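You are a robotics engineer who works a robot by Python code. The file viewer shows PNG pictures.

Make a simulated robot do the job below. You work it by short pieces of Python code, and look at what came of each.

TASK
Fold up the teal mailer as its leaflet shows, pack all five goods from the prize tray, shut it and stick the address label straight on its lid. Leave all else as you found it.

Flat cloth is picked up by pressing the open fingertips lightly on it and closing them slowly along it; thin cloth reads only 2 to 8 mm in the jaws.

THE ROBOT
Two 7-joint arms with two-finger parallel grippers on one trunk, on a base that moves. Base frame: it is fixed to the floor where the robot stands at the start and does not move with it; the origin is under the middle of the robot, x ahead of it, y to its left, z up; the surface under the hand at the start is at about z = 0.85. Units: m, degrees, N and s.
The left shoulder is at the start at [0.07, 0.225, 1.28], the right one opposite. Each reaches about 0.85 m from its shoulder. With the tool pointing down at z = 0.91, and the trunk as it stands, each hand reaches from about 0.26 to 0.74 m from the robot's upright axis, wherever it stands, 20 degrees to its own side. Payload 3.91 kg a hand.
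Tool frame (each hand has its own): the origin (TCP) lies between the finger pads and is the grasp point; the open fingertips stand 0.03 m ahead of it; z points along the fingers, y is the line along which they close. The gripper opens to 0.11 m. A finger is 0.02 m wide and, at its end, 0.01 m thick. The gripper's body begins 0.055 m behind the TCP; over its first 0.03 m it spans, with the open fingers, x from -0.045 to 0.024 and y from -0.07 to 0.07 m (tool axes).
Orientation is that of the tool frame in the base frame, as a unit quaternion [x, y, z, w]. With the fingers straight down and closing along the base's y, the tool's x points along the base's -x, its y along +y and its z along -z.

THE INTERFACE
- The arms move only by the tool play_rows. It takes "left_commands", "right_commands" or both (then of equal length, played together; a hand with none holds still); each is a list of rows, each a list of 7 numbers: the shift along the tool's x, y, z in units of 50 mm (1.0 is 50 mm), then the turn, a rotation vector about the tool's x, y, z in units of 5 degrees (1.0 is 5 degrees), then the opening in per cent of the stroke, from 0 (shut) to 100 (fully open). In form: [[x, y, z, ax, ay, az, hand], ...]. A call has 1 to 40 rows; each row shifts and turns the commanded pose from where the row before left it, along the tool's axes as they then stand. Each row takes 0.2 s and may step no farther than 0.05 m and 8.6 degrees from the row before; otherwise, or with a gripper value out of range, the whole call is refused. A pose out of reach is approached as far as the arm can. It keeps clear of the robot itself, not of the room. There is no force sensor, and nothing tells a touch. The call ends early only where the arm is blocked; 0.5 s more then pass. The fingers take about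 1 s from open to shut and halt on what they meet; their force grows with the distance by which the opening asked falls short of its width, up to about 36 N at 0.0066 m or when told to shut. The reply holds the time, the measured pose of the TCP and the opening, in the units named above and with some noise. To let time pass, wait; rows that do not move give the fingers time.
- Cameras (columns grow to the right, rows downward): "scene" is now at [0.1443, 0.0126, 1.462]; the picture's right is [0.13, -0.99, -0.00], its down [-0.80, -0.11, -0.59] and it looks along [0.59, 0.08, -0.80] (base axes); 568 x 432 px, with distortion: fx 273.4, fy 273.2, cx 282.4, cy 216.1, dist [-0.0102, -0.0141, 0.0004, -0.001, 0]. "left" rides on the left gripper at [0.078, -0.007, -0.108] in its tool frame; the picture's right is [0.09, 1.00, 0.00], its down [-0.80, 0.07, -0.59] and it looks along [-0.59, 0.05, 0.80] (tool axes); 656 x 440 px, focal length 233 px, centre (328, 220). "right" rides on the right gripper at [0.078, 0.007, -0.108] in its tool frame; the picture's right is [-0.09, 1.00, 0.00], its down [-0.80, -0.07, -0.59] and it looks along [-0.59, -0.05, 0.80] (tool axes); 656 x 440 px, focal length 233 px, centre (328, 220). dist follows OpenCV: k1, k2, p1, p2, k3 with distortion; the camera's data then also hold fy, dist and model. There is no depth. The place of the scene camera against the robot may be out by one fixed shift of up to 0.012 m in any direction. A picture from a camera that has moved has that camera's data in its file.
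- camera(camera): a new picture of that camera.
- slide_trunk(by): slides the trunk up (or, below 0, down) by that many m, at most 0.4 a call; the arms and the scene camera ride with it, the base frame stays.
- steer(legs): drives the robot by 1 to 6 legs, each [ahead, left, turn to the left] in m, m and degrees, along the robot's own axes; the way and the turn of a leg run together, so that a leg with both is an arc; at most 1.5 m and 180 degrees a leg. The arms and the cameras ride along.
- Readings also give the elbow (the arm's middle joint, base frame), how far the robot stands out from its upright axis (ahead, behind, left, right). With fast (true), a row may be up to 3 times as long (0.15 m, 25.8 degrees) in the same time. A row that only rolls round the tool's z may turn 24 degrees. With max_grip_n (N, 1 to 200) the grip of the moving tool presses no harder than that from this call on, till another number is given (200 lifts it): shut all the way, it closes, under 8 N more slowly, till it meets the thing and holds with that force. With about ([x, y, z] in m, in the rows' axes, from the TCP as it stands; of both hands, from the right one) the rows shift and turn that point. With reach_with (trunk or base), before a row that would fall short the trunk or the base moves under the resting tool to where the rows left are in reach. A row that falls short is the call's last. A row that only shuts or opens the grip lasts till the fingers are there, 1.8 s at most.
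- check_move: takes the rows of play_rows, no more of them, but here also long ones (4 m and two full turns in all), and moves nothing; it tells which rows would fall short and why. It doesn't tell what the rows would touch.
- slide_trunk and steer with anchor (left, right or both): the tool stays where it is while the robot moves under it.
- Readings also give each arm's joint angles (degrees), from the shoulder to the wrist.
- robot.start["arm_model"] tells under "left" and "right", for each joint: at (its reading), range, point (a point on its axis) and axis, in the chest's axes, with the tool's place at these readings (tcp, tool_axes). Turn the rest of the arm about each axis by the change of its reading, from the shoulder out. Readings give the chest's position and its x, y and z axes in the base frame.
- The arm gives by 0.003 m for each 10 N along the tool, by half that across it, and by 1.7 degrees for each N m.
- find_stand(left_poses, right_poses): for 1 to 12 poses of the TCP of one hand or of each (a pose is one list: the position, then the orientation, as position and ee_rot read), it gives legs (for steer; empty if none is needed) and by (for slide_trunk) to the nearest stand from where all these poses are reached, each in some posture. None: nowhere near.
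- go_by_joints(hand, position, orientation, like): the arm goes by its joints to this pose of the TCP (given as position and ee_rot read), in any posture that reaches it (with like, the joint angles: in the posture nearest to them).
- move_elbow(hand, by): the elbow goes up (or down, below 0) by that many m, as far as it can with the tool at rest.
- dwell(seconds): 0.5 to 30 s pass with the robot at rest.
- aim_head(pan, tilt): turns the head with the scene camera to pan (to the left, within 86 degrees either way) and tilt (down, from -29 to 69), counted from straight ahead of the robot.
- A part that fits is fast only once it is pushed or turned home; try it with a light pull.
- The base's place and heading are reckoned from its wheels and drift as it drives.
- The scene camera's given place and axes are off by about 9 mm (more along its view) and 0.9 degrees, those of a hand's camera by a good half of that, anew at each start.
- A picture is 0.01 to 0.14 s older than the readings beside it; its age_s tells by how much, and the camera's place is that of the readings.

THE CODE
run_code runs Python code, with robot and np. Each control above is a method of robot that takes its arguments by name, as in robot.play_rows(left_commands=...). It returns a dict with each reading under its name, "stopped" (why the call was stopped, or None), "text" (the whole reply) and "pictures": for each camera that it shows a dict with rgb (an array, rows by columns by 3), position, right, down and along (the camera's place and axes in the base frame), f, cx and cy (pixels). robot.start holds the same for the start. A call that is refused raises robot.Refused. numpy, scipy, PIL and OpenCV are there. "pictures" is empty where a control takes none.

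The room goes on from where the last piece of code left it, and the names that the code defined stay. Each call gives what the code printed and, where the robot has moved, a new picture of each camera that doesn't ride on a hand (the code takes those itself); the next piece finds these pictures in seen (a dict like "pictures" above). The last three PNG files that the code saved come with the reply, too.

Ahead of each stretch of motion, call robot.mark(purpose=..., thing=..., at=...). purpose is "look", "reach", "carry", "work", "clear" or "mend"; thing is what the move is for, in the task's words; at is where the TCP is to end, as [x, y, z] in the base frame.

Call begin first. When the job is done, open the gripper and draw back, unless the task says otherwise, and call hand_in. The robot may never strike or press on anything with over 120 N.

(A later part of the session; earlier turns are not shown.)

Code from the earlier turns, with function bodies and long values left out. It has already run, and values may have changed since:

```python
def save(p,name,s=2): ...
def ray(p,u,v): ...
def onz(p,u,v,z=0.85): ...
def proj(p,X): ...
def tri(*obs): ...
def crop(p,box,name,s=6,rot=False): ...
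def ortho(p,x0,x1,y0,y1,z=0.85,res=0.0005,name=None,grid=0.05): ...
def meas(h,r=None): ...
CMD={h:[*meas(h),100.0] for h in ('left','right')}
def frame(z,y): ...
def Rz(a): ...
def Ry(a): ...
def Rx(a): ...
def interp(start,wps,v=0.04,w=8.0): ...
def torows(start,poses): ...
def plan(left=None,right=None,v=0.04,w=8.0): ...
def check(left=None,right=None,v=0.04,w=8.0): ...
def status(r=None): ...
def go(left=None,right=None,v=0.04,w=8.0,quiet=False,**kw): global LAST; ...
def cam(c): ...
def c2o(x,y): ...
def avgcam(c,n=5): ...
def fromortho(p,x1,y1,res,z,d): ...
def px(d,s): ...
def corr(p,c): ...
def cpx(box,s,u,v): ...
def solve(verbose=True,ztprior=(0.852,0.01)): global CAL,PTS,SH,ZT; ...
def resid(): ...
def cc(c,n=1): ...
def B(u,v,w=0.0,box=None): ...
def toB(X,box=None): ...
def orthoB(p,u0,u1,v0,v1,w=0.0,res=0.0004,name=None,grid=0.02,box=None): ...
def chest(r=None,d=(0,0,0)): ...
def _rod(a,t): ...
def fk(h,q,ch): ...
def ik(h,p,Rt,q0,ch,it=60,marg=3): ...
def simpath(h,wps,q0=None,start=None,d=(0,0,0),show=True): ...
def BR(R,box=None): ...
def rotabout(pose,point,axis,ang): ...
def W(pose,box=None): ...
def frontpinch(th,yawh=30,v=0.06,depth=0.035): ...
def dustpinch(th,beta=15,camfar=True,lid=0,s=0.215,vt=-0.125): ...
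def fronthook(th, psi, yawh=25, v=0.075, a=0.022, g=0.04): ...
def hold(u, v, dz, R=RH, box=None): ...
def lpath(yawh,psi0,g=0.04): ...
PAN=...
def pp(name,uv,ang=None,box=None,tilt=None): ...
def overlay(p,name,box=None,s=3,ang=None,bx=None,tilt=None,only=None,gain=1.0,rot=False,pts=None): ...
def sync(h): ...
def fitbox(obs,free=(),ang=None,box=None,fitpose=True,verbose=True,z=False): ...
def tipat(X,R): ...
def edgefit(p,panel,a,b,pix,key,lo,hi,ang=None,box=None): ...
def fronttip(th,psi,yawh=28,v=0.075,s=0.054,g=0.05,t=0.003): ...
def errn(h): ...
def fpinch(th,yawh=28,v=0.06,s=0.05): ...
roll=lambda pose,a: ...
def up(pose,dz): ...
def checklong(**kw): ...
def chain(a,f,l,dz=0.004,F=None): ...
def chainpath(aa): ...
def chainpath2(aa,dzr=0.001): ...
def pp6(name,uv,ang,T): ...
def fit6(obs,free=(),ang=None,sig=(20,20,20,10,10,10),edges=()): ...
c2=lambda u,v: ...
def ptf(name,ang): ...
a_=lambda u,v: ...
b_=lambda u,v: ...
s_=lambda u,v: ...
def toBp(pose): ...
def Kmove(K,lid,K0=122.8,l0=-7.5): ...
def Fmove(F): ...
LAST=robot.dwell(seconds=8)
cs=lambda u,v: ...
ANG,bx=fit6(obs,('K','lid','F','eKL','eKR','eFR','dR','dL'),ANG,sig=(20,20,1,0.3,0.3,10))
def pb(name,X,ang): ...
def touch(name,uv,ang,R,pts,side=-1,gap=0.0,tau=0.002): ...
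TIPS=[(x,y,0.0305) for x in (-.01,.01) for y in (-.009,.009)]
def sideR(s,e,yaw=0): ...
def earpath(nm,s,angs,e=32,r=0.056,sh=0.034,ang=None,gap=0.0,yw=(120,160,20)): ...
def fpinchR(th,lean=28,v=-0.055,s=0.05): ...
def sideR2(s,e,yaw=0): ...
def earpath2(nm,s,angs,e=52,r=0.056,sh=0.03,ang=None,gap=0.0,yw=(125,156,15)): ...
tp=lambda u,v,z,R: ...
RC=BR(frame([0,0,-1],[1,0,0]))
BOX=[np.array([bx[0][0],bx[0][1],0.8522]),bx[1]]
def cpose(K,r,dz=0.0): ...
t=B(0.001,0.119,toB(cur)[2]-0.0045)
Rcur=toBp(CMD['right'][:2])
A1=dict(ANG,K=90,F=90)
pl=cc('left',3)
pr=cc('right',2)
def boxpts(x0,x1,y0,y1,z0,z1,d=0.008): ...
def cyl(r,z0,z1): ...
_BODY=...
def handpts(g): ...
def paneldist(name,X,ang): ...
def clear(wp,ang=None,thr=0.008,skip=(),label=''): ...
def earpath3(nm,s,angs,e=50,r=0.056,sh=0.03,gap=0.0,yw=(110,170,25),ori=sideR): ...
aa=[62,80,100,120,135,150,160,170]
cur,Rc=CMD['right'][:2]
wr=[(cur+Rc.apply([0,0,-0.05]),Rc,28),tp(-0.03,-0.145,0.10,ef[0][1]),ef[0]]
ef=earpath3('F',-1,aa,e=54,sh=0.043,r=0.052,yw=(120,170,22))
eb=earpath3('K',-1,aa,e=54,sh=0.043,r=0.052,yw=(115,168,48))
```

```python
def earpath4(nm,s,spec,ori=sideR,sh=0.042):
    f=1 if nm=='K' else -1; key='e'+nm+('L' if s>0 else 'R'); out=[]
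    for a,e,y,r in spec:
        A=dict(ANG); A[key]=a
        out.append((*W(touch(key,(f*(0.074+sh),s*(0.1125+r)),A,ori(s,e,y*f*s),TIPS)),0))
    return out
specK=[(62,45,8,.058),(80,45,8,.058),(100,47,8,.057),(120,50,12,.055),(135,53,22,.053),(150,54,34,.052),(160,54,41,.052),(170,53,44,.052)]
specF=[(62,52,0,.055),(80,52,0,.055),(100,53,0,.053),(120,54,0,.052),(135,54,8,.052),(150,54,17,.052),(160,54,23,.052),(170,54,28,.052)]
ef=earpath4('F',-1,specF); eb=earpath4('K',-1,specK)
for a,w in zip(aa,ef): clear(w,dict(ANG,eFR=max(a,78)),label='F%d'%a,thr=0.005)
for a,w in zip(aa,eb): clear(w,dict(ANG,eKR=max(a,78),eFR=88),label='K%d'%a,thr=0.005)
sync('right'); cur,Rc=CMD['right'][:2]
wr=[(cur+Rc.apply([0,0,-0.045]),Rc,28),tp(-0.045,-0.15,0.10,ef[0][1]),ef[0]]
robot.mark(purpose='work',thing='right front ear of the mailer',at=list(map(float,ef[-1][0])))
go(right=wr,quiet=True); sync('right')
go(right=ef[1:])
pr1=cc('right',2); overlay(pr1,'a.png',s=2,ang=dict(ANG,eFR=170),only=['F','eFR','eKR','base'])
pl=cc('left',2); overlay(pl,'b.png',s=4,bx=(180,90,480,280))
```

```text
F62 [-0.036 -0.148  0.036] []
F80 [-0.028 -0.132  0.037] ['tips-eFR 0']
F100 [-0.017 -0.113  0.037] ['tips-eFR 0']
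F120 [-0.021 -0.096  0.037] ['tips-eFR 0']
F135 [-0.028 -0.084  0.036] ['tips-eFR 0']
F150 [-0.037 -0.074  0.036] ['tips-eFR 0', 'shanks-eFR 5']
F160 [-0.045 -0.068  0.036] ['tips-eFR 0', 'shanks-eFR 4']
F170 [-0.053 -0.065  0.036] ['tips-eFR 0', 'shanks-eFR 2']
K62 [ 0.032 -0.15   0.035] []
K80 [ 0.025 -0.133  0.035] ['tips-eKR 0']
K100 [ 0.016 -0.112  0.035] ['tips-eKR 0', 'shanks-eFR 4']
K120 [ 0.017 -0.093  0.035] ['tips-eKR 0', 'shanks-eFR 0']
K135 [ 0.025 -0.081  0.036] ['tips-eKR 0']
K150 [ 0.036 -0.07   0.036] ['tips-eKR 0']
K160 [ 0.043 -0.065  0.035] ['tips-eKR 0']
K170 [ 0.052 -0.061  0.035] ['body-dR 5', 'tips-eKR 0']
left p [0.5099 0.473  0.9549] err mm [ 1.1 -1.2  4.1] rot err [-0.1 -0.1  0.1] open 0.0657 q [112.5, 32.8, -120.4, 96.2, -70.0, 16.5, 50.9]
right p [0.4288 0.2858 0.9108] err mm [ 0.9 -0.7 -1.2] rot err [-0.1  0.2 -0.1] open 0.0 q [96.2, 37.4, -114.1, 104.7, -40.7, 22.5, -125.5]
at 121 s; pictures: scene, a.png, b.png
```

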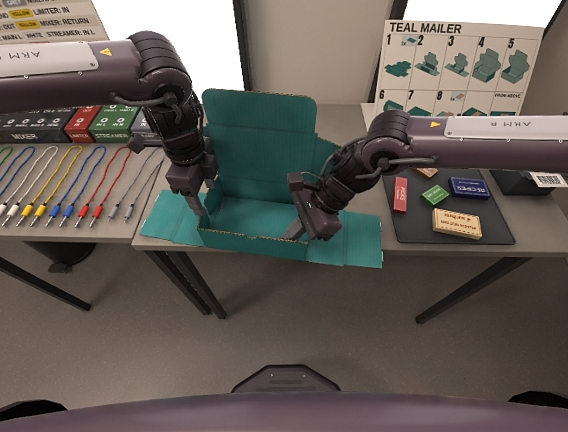

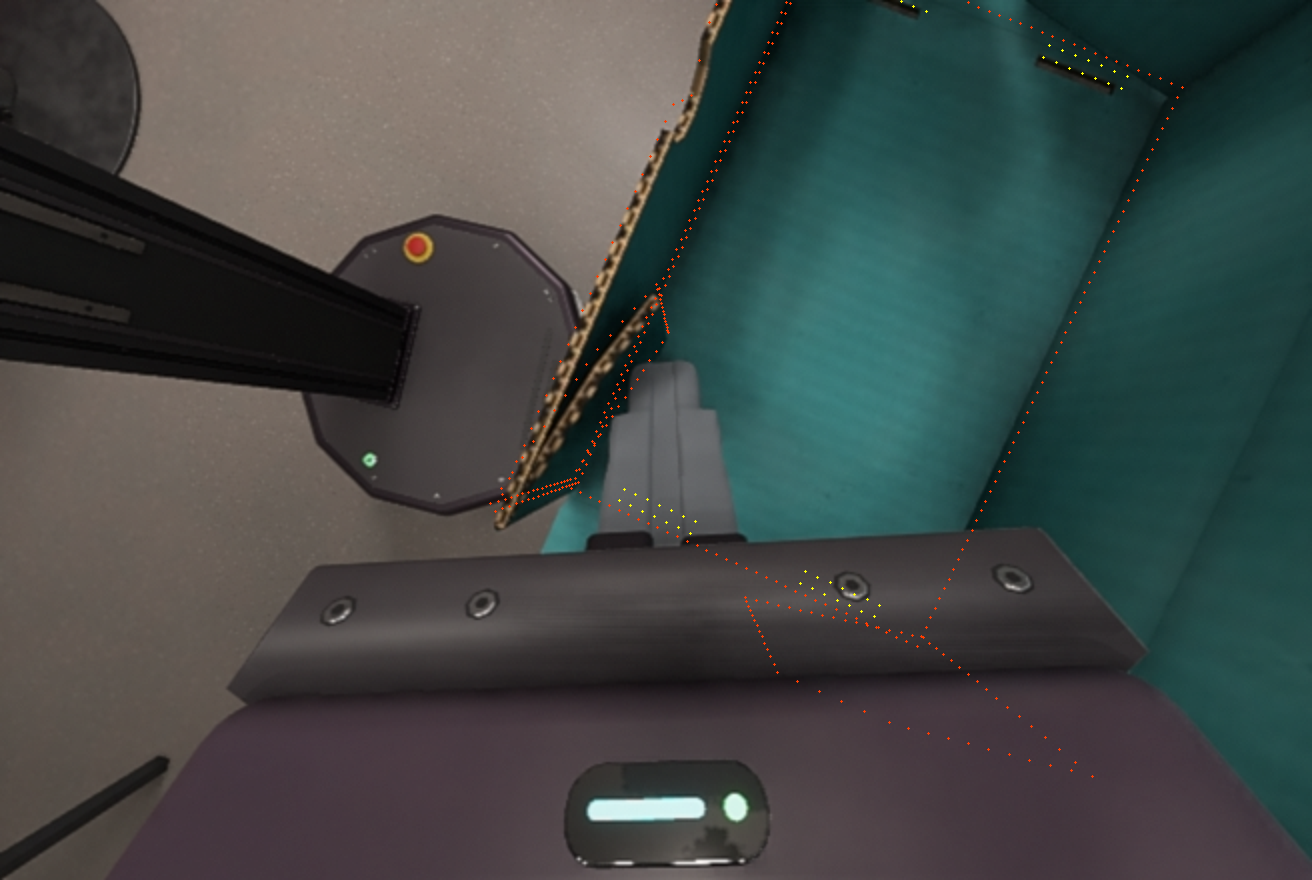

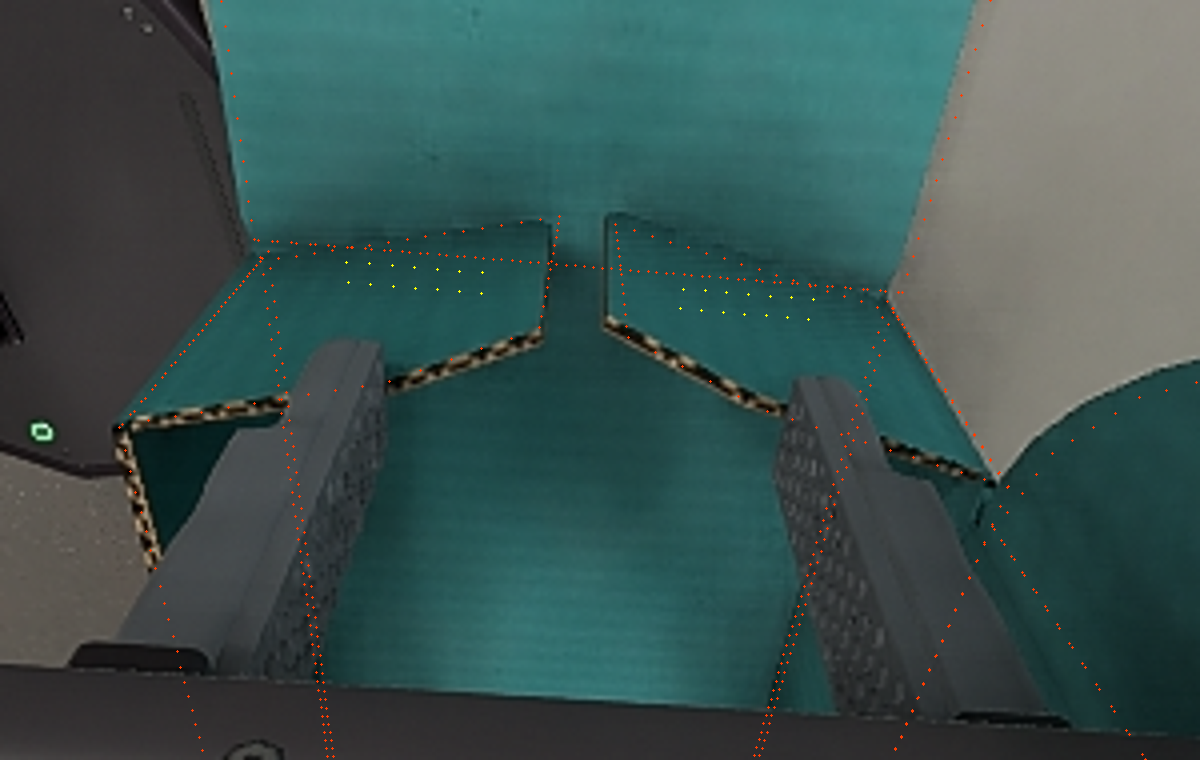

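```python
specK=[(62,45,8,.056),(80,45,8,.056),(100,46,5,.053),(120,48,6,.05),(135,53,20,.051),(150,54,34,.052),(160,54,41,.052),(170,53,44,.052)]
eb=earpath4('K',-1,specK)
for a,w in zip(aa,eb): clear(w,dict(ANG,eKR=max(a,78),eFR=88),label='K%d'%a,thr=0.005)
go(right=[ef[5],ef[3],ef[2],ef[1],tp(-0.01,-0.152,0.037,eb[0][1]),eb[0]])
pr=cc('right',3); overlay(pr,'a.png',s=2,ang=dict(ANG,eFR=88),only=['F','eFR','eKR','base'])
ps=cc('scene',3); overlay(ps,'c.png',s=6,bx=(220,140,420,290),ang=dict(ANG,eFR=88))
```

```text
K62 [ 0.034 -0.149  0.035] []
K80 [ 0.027 -0.132  0.035] ['tips-eKR 0']
K100 [ 0.018 -0.112  0.035] ['body-dR 4', 'tips-eKR 0']
K120 [ 0.021 -0.096  0.035] ['body-dR 1', 'tips-eKR 0']
K135 [ 0.027 -0.082  0.036] ['tips-eKR 0']
K150 [ 0.036 -0.07   0.036] ['tips-eKR 0']
K160 [ 0.043 -0.065  0.035] ['tips-eKR 0']
K170 [ 0.052 -0.061  0.035] ['body-dR 5', 'tips-eKR 0']
left p [0.5099 0.473  0.9549] err mm [ 1.1 -1.2  4.1] rot err [-0.1 -0.2  0.1] open 0.0657 q [112.4, 32.8, -120.5, 96.1, -70.0, 16.5, 50.8]
right p [0.4862 0.1832 0.9084] err mm [-0.1 -1.7  0.2] rot err [0.1 0.5 0.1] open 0.0 q [90.2, 61.4, -113.1, 110.2, -27.3, 11.2, -112.7]
at 125 s; pictures: scene, a.png, c.png
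```

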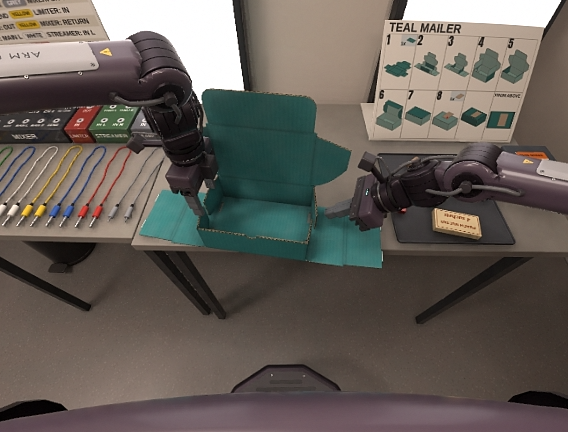

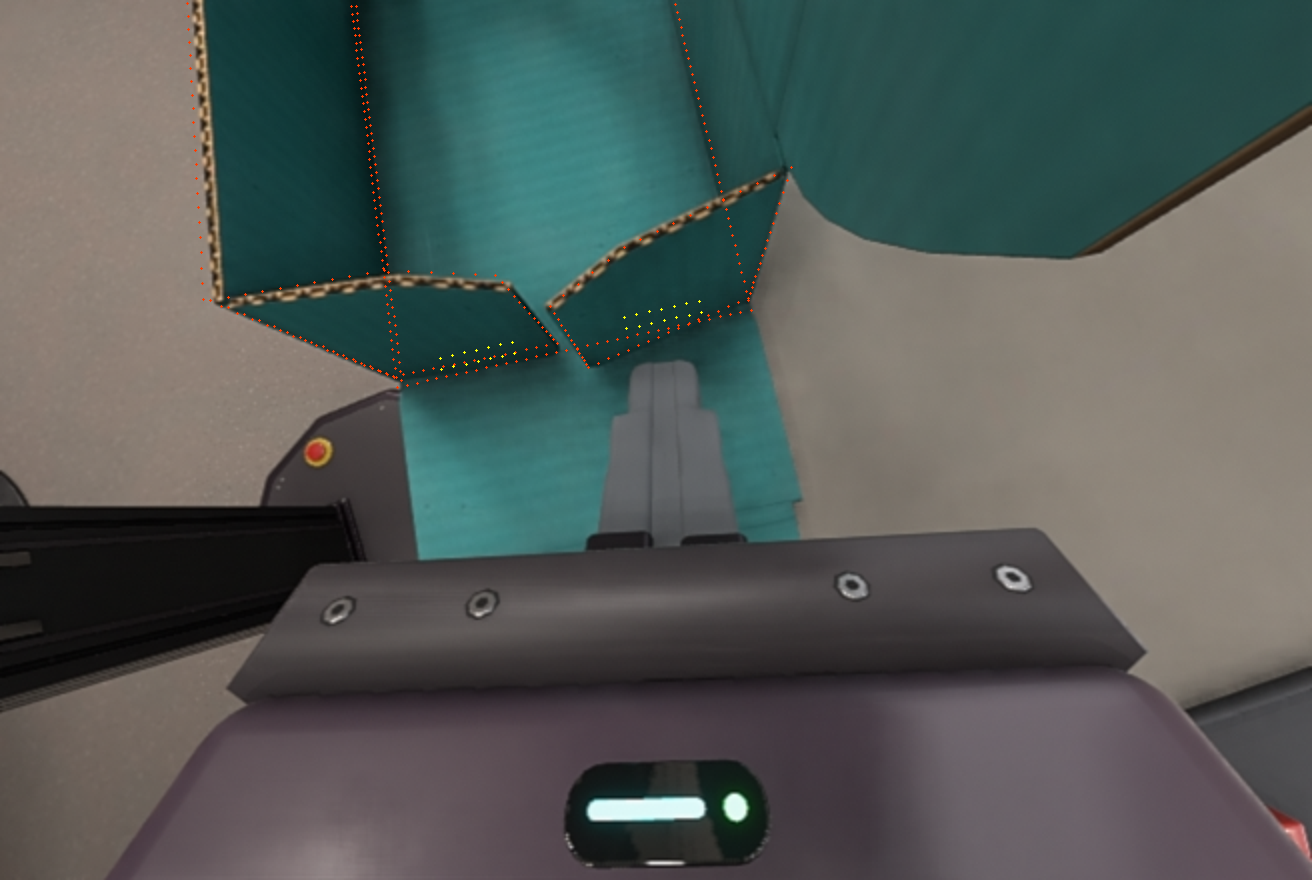

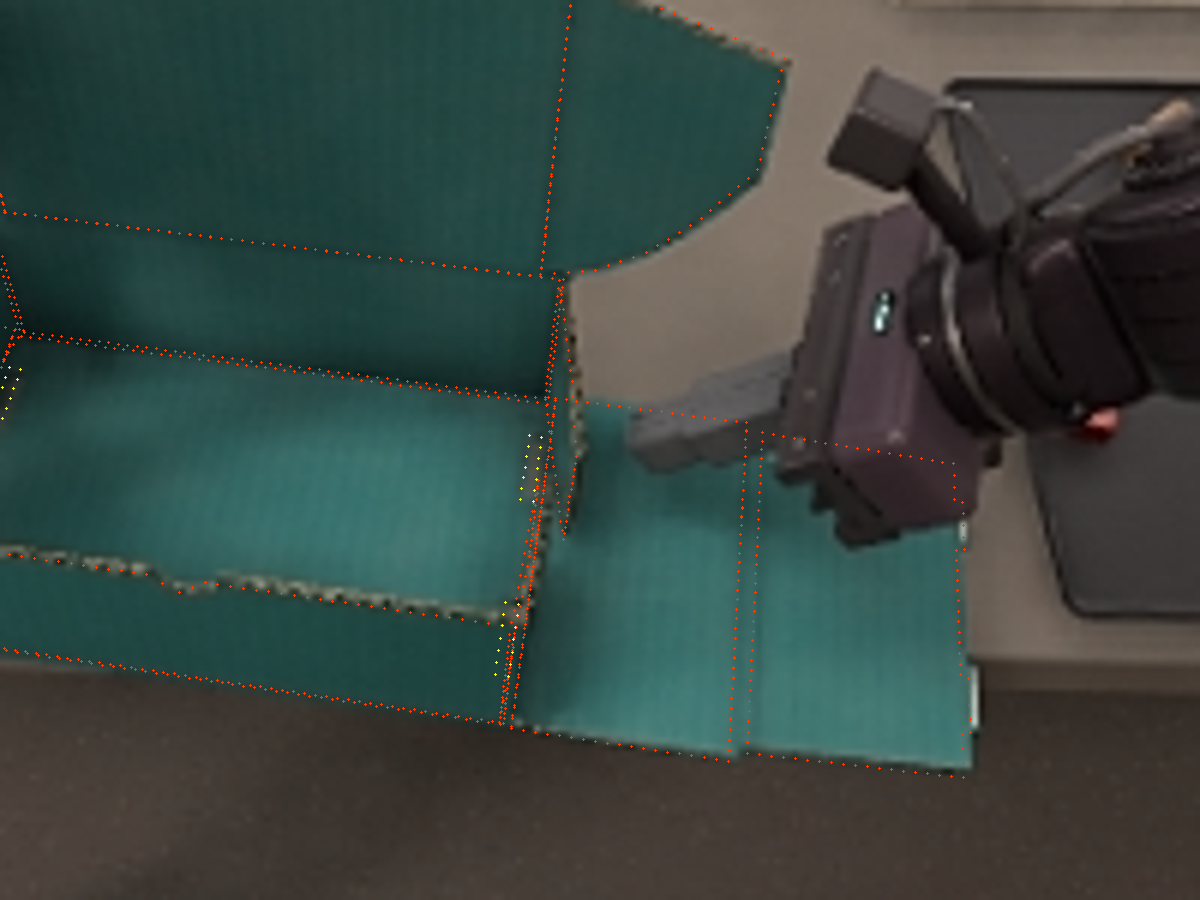

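```python
ANG.update(eFR=87,F=89); sync('right')
robot.mark(purpose='work',thing='right back ear of the mailer',at=list(map(float,eb[-1][0])))
go(right=eb[1:])
pr1=cc('right',2); overlay(pr1,'b.png',s=2,ang=dict(ANG,eKR=170),only=['K','eFR','eKR','base'])
go(right=[eb[5],eb[4],eb[3],eb[2],eb[1],tp(0.015,-0.17,0.042,eb[0][1])])
pr=cc('right',3); overlay(pr,'a.png',s=2,ang=dict(ANG,eKR=87),only=['F','eFR','eKR','base','oR'])
ps=cc('scene',3); overlay(ps,'c.png',s=6,bx=(220,140,420,290),ang=dict(ANG,eKR=87))
```

```text
left p [0.5098 0.4731 0.9549] err mm [ 1.  -1.1  4.1] rot err [-0.3 -0.2  0.1] open 0.0657 q [112.8, 32.8, -120.3, 96.2, -70.2, 16.8, 50.9]
right p [0.5121 0.2781 0.9085] err mm [ 0.1  1.  -2.8] rot err [ 0.2 -0.3 -0. ] open 0.0 q [89.3, 37.4, -106.4, 111.5, -41.7, -27.7, -62.4]
left p [0.5098 0.4731 0.9549] err mm [ 1.  -1.1  4.1] rot err [-0.1 -0.2  0.1] open 0.0657 q [112.3, 32.7, -120.5, 96.0, -69.9, 16.4, 50.8]
right p [0.4628 0.1692 0.9143] err mm [-1.2  2.  -1.1] rot err [-0.1 -0.3  0.1] open 0.0 q [90.4, 67.2, -113.2, 115.5, -28.4, 10.1, -115.0]
at 129 s; pictures: scene, b.png, a.png, c.png
```

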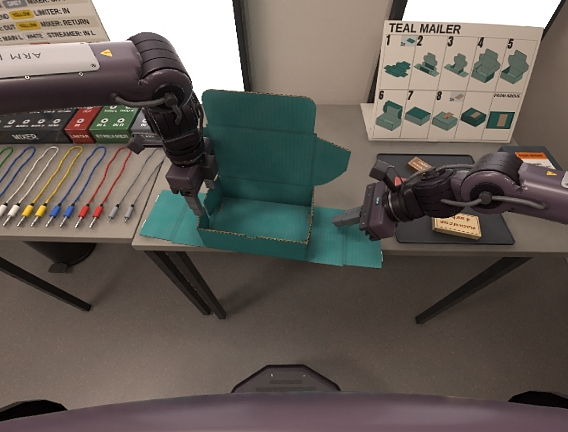

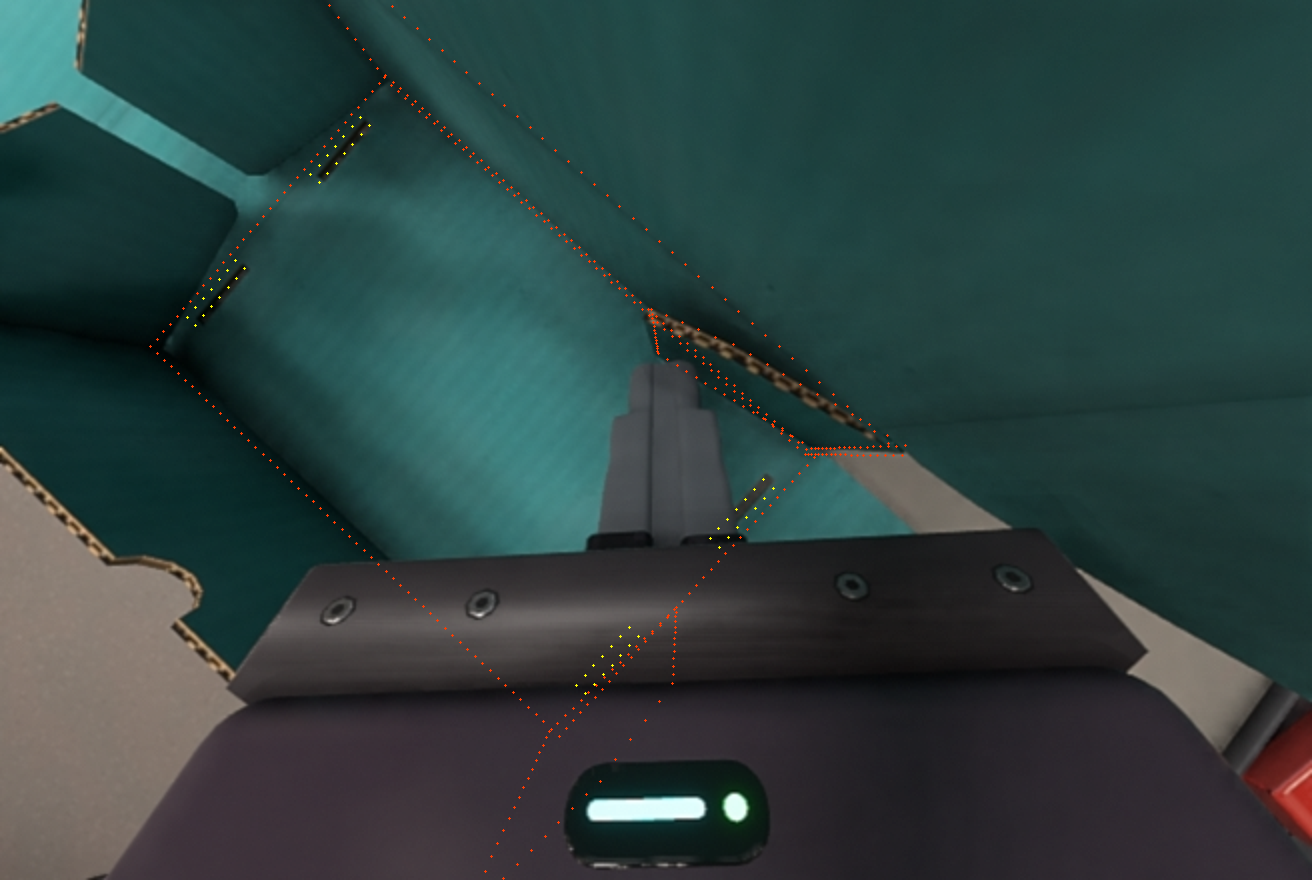

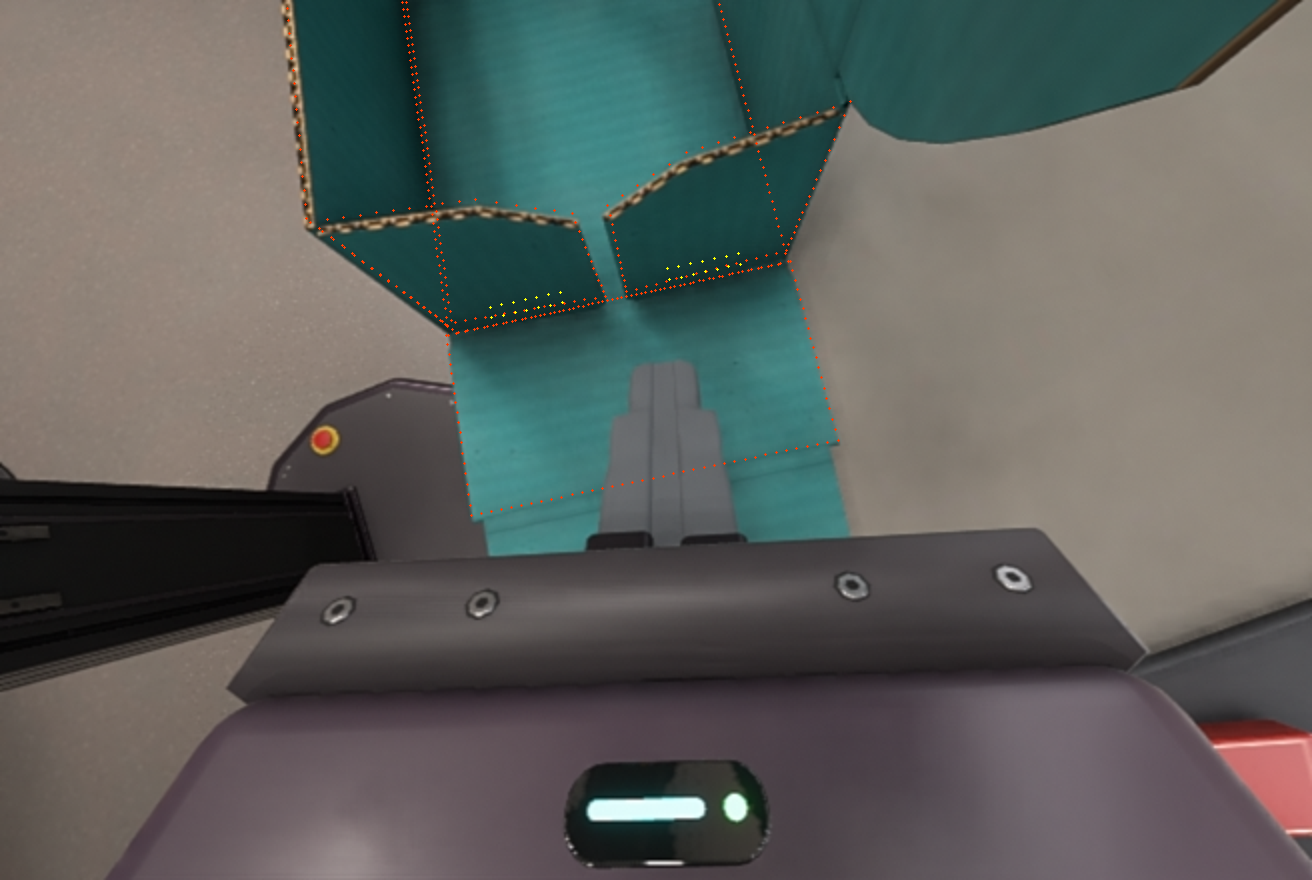

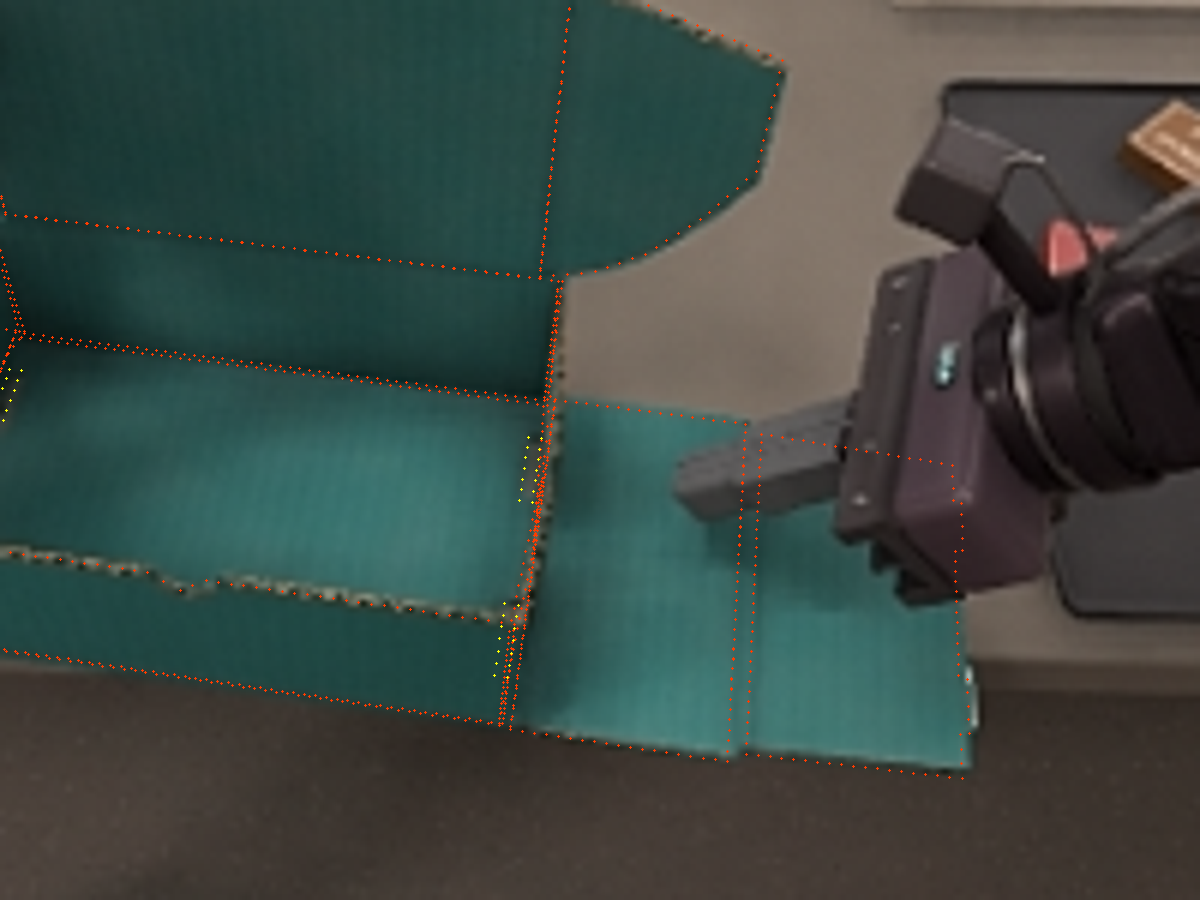

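```python
import inspect
status()
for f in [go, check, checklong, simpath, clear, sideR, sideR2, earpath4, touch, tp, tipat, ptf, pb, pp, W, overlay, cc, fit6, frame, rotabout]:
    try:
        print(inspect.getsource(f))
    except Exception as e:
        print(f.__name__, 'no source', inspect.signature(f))
print(PAN); print(ANG); print(BOX); print(TIPS)
```

```text
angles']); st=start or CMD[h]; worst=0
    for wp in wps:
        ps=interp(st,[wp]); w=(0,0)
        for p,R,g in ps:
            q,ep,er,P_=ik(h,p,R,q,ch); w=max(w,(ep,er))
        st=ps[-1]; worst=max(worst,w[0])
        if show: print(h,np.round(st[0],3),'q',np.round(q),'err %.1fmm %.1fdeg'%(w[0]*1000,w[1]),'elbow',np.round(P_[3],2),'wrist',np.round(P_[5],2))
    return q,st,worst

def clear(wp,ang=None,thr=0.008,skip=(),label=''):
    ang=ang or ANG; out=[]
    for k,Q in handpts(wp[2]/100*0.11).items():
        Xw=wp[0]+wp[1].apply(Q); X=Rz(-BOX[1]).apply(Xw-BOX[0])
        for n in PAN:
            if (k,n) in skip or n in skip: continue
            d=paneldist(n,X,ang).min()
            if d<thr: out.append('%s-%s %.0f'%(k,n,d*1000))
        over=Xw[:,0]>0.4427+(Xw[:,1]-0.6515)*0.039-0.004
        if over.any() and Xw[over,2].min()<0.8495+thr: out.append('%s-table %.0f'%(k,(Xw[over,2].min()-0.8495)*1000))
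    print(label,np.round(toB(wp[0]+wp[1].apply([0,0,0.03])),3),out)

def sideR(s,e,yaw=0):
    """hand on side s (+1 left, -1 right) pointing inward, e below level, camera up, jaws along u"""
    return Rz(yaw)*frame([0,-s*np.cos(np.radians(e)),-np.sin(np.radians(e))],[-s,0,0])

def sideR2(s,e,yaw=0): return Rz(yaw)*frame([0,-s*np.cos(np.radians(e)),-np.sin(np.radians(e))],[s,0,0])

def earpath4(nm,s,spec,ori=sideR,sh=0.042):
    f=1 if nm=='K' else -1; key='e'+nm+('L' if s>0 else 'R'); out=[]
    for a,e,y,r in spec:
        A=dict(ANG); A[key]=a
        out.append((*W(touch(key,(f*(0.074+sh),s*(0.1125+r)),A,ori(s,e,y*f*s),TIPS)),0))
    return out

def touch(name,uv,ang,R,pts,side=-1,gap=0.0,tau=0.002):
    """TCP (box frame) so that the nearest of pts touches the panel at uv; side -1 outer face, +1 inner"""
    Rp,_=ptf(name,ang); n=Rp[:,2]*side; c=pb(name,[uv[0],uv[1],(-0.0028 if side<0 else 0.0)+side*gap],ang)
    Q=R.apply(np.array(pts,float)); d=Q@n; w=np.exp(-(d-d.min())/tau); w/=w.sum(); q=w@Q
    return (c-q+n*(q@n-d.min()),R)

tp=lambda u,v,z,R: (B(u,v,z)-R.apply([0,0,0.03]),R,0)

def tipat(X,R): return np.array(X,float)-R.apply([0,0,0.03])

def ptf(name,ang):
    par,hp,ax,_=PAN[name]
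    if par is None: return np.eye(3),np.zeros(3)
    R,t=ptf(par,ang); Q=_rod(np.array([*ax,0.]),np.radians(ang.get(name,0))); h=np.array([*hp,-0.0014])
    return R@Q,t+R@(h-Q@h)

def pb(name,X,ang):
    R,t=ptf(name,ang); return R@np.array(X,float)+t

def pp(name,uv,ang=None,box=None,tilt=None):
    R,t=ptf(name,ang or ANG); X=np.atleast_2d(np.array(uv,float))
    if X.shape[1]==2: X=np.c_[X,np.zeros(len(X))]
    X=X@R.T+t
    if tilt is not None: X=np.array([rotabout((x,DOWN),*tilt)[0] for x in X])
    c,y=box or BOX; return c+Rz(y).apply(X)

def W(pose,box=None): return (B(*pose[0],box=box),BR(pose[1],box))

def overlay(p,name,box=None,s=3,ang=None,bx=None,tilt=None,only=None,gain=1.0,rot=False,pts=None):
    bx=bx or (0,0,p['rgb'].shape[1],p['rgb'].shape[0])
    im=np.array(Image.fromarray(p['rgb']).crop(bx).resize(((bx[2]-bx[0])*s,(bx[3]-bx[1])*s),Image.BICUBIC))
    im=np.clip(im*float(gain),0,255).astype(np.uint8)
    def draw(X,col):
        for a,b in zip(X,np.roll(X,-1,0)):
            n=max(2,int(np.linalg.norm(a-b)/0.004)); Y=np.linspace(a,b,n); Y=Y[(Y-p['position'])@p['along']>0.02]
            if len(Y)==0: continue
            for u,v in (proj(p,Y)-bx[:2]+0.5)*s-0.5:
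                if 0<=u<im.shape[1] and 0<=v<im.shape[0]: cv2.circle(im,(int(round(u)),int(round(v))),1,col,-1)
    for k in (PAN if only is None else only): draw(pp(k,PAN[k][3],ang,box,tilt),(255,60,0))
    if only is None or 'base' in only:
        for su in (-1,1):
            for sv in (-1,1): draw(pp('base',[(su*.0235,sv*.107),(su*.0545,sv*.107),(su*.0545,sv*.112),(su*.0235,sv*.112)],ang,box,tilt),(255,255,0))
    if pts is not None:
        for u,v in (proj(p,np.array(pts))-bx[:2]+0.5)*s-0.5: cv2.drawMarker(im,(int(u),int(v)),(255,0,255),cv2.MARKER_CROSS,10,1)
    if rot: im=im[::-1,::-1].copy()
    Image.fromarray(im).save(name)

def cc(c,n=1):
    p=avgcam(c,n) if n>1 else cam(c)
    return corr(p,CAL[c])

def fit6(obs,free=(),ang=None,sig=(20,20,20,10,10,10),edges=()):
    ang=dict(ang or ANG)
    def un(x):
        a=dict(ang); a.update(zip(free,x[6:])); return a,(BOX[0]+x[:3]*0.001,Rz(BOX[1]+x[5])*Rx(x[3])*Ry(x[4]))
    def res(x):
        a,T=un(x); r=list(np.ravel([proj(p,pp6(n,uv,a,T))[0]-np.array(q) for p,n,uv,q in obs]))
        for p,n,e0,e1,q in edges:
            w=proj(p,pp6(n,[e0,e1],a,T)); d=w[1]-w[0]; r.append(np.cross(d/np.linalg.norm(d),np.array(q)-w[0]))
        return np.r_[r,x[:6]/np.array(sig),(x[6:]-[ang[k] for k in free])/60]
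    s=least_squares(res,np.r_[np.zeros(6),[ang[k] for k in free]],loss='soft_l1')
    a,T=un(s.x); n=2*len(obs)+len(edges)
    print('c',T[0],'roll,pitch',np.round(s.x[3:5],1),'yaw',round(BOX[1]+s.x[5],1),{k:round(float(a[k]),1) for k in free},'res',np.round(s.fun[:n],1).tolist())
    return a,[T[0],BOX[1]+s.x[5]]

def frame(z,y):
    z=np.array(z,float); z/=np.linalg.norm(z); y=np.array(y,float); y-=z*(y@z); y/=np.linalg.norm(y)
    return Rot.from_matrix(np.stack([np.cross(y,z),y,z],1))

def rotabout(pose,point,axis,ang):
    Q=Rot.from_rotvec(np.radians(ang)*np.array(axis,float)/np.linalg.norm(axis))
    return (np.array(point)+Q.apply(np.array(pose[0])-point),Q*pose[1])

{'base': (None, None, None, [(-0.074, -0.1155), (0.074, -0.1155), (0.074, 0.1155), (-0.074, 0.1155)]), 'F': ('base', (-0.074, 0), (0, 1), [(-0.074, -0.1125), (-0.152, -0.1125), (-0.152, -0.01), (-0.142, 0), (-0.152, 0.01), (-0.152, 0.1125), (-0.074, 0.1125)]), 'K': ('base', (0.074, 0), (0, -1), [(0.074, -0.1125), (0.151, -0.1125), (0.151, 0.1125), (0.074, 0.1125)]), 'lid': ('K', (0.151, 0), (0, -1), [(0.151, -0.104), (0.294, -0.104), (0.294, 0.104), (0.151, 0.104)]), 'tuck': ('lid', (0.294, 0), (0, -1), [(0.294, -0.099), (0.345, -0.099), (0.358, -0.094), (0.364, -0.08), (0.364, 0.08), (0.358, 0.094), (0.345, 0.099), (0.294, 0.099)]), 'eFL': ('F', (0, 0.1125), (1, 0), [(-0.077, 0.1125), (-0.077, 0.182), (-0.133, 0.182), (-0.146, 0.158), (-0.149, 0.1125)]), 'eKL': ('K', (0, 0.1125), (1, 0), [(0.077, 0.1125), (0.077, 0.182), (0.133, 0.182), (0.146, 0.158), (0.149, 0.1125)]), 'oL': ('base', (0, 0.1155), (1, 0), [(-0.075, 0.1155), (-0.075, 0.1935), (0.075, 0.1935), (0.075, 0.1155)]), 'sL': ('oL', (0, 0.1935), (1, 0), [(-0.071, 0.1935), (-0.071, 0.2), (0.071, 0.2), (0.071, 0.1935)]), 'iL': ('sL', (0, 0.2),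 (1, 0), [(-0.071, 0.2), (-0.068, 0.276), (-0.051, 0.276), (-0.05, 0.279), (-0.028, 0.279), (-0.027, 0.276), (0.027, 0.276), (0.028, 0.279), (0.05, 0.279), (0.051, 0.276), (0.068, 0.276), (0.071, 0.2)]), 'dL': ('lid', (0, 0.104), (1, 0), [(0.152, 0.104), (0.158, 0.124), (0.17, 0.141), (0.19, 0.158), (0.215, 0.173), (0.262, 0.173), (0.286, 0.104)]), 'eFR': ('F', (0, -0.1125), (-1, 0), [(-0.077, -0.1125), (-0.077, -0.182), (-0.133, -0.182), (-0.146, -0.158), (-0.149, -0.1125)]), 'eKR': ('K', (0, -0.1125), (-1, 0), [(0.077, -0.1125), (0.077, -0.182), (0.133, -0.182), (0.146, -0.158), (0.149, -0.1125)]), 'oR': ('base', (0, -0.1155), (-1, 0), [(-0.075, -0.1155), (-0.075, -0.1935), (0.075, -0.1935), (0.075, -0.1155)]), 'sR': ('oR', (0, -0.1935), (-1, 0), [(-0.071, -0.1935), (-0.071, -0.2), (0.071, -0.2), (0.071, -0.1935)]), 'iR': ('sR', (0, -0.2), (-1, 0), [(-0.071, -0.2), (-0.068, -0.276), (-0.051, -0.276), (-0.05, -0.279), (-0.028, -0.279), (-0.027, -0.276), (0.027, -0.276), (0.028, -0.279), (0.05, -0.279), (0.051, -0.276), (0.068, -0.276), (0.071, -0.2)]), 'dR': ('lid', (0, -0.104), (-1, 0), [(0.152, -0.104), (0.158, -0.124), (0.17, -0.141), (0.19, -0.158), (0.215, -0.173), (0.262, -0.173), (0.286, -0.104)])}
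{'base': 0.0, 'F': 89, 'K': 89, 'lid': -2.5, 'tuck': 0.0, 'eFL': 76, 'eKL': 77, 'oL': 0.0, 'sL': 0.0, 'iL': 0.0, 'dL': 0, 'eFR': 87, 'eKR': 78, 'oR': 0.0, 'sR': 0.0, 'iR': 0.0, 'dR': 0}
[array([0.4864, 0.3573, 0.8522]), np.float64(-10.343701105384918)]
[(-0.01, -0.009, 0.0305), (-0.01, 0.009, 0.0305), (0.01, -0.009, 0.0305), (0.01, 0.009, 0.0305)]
at 129 s; pictures: none, as the robot has not moved
```

```python
ANG['eKR']=87
status()
S=cc('scene',4); Lp=cc('left',2); Rp=cc('right',2)
overlay(S,'s.png',s=2); overlay(Lp,'l.png',s=2); overlay(Rp,'r.png',s=2)
```

```text
left p [0.5098 0.4731 0.9549] err mm [ 1.  -1.1  4.1] rot err [-0.1 -0.2  0.1] open 0.0657 q [112.3, 32.7, -120.5, 96.0, -69.9, 16.4, 50.8]
right p [0.4628 0.1692 0.9143] err mm [-1.2  2.  -1.1] rot err [-0.1 -0.3  0.1] open 0.0 q [90.4, 67.2, -113.2, 115.5, -28.4, 10.1, -115.0]
at 129 s; pictures: s.png, l.png, r.png
```

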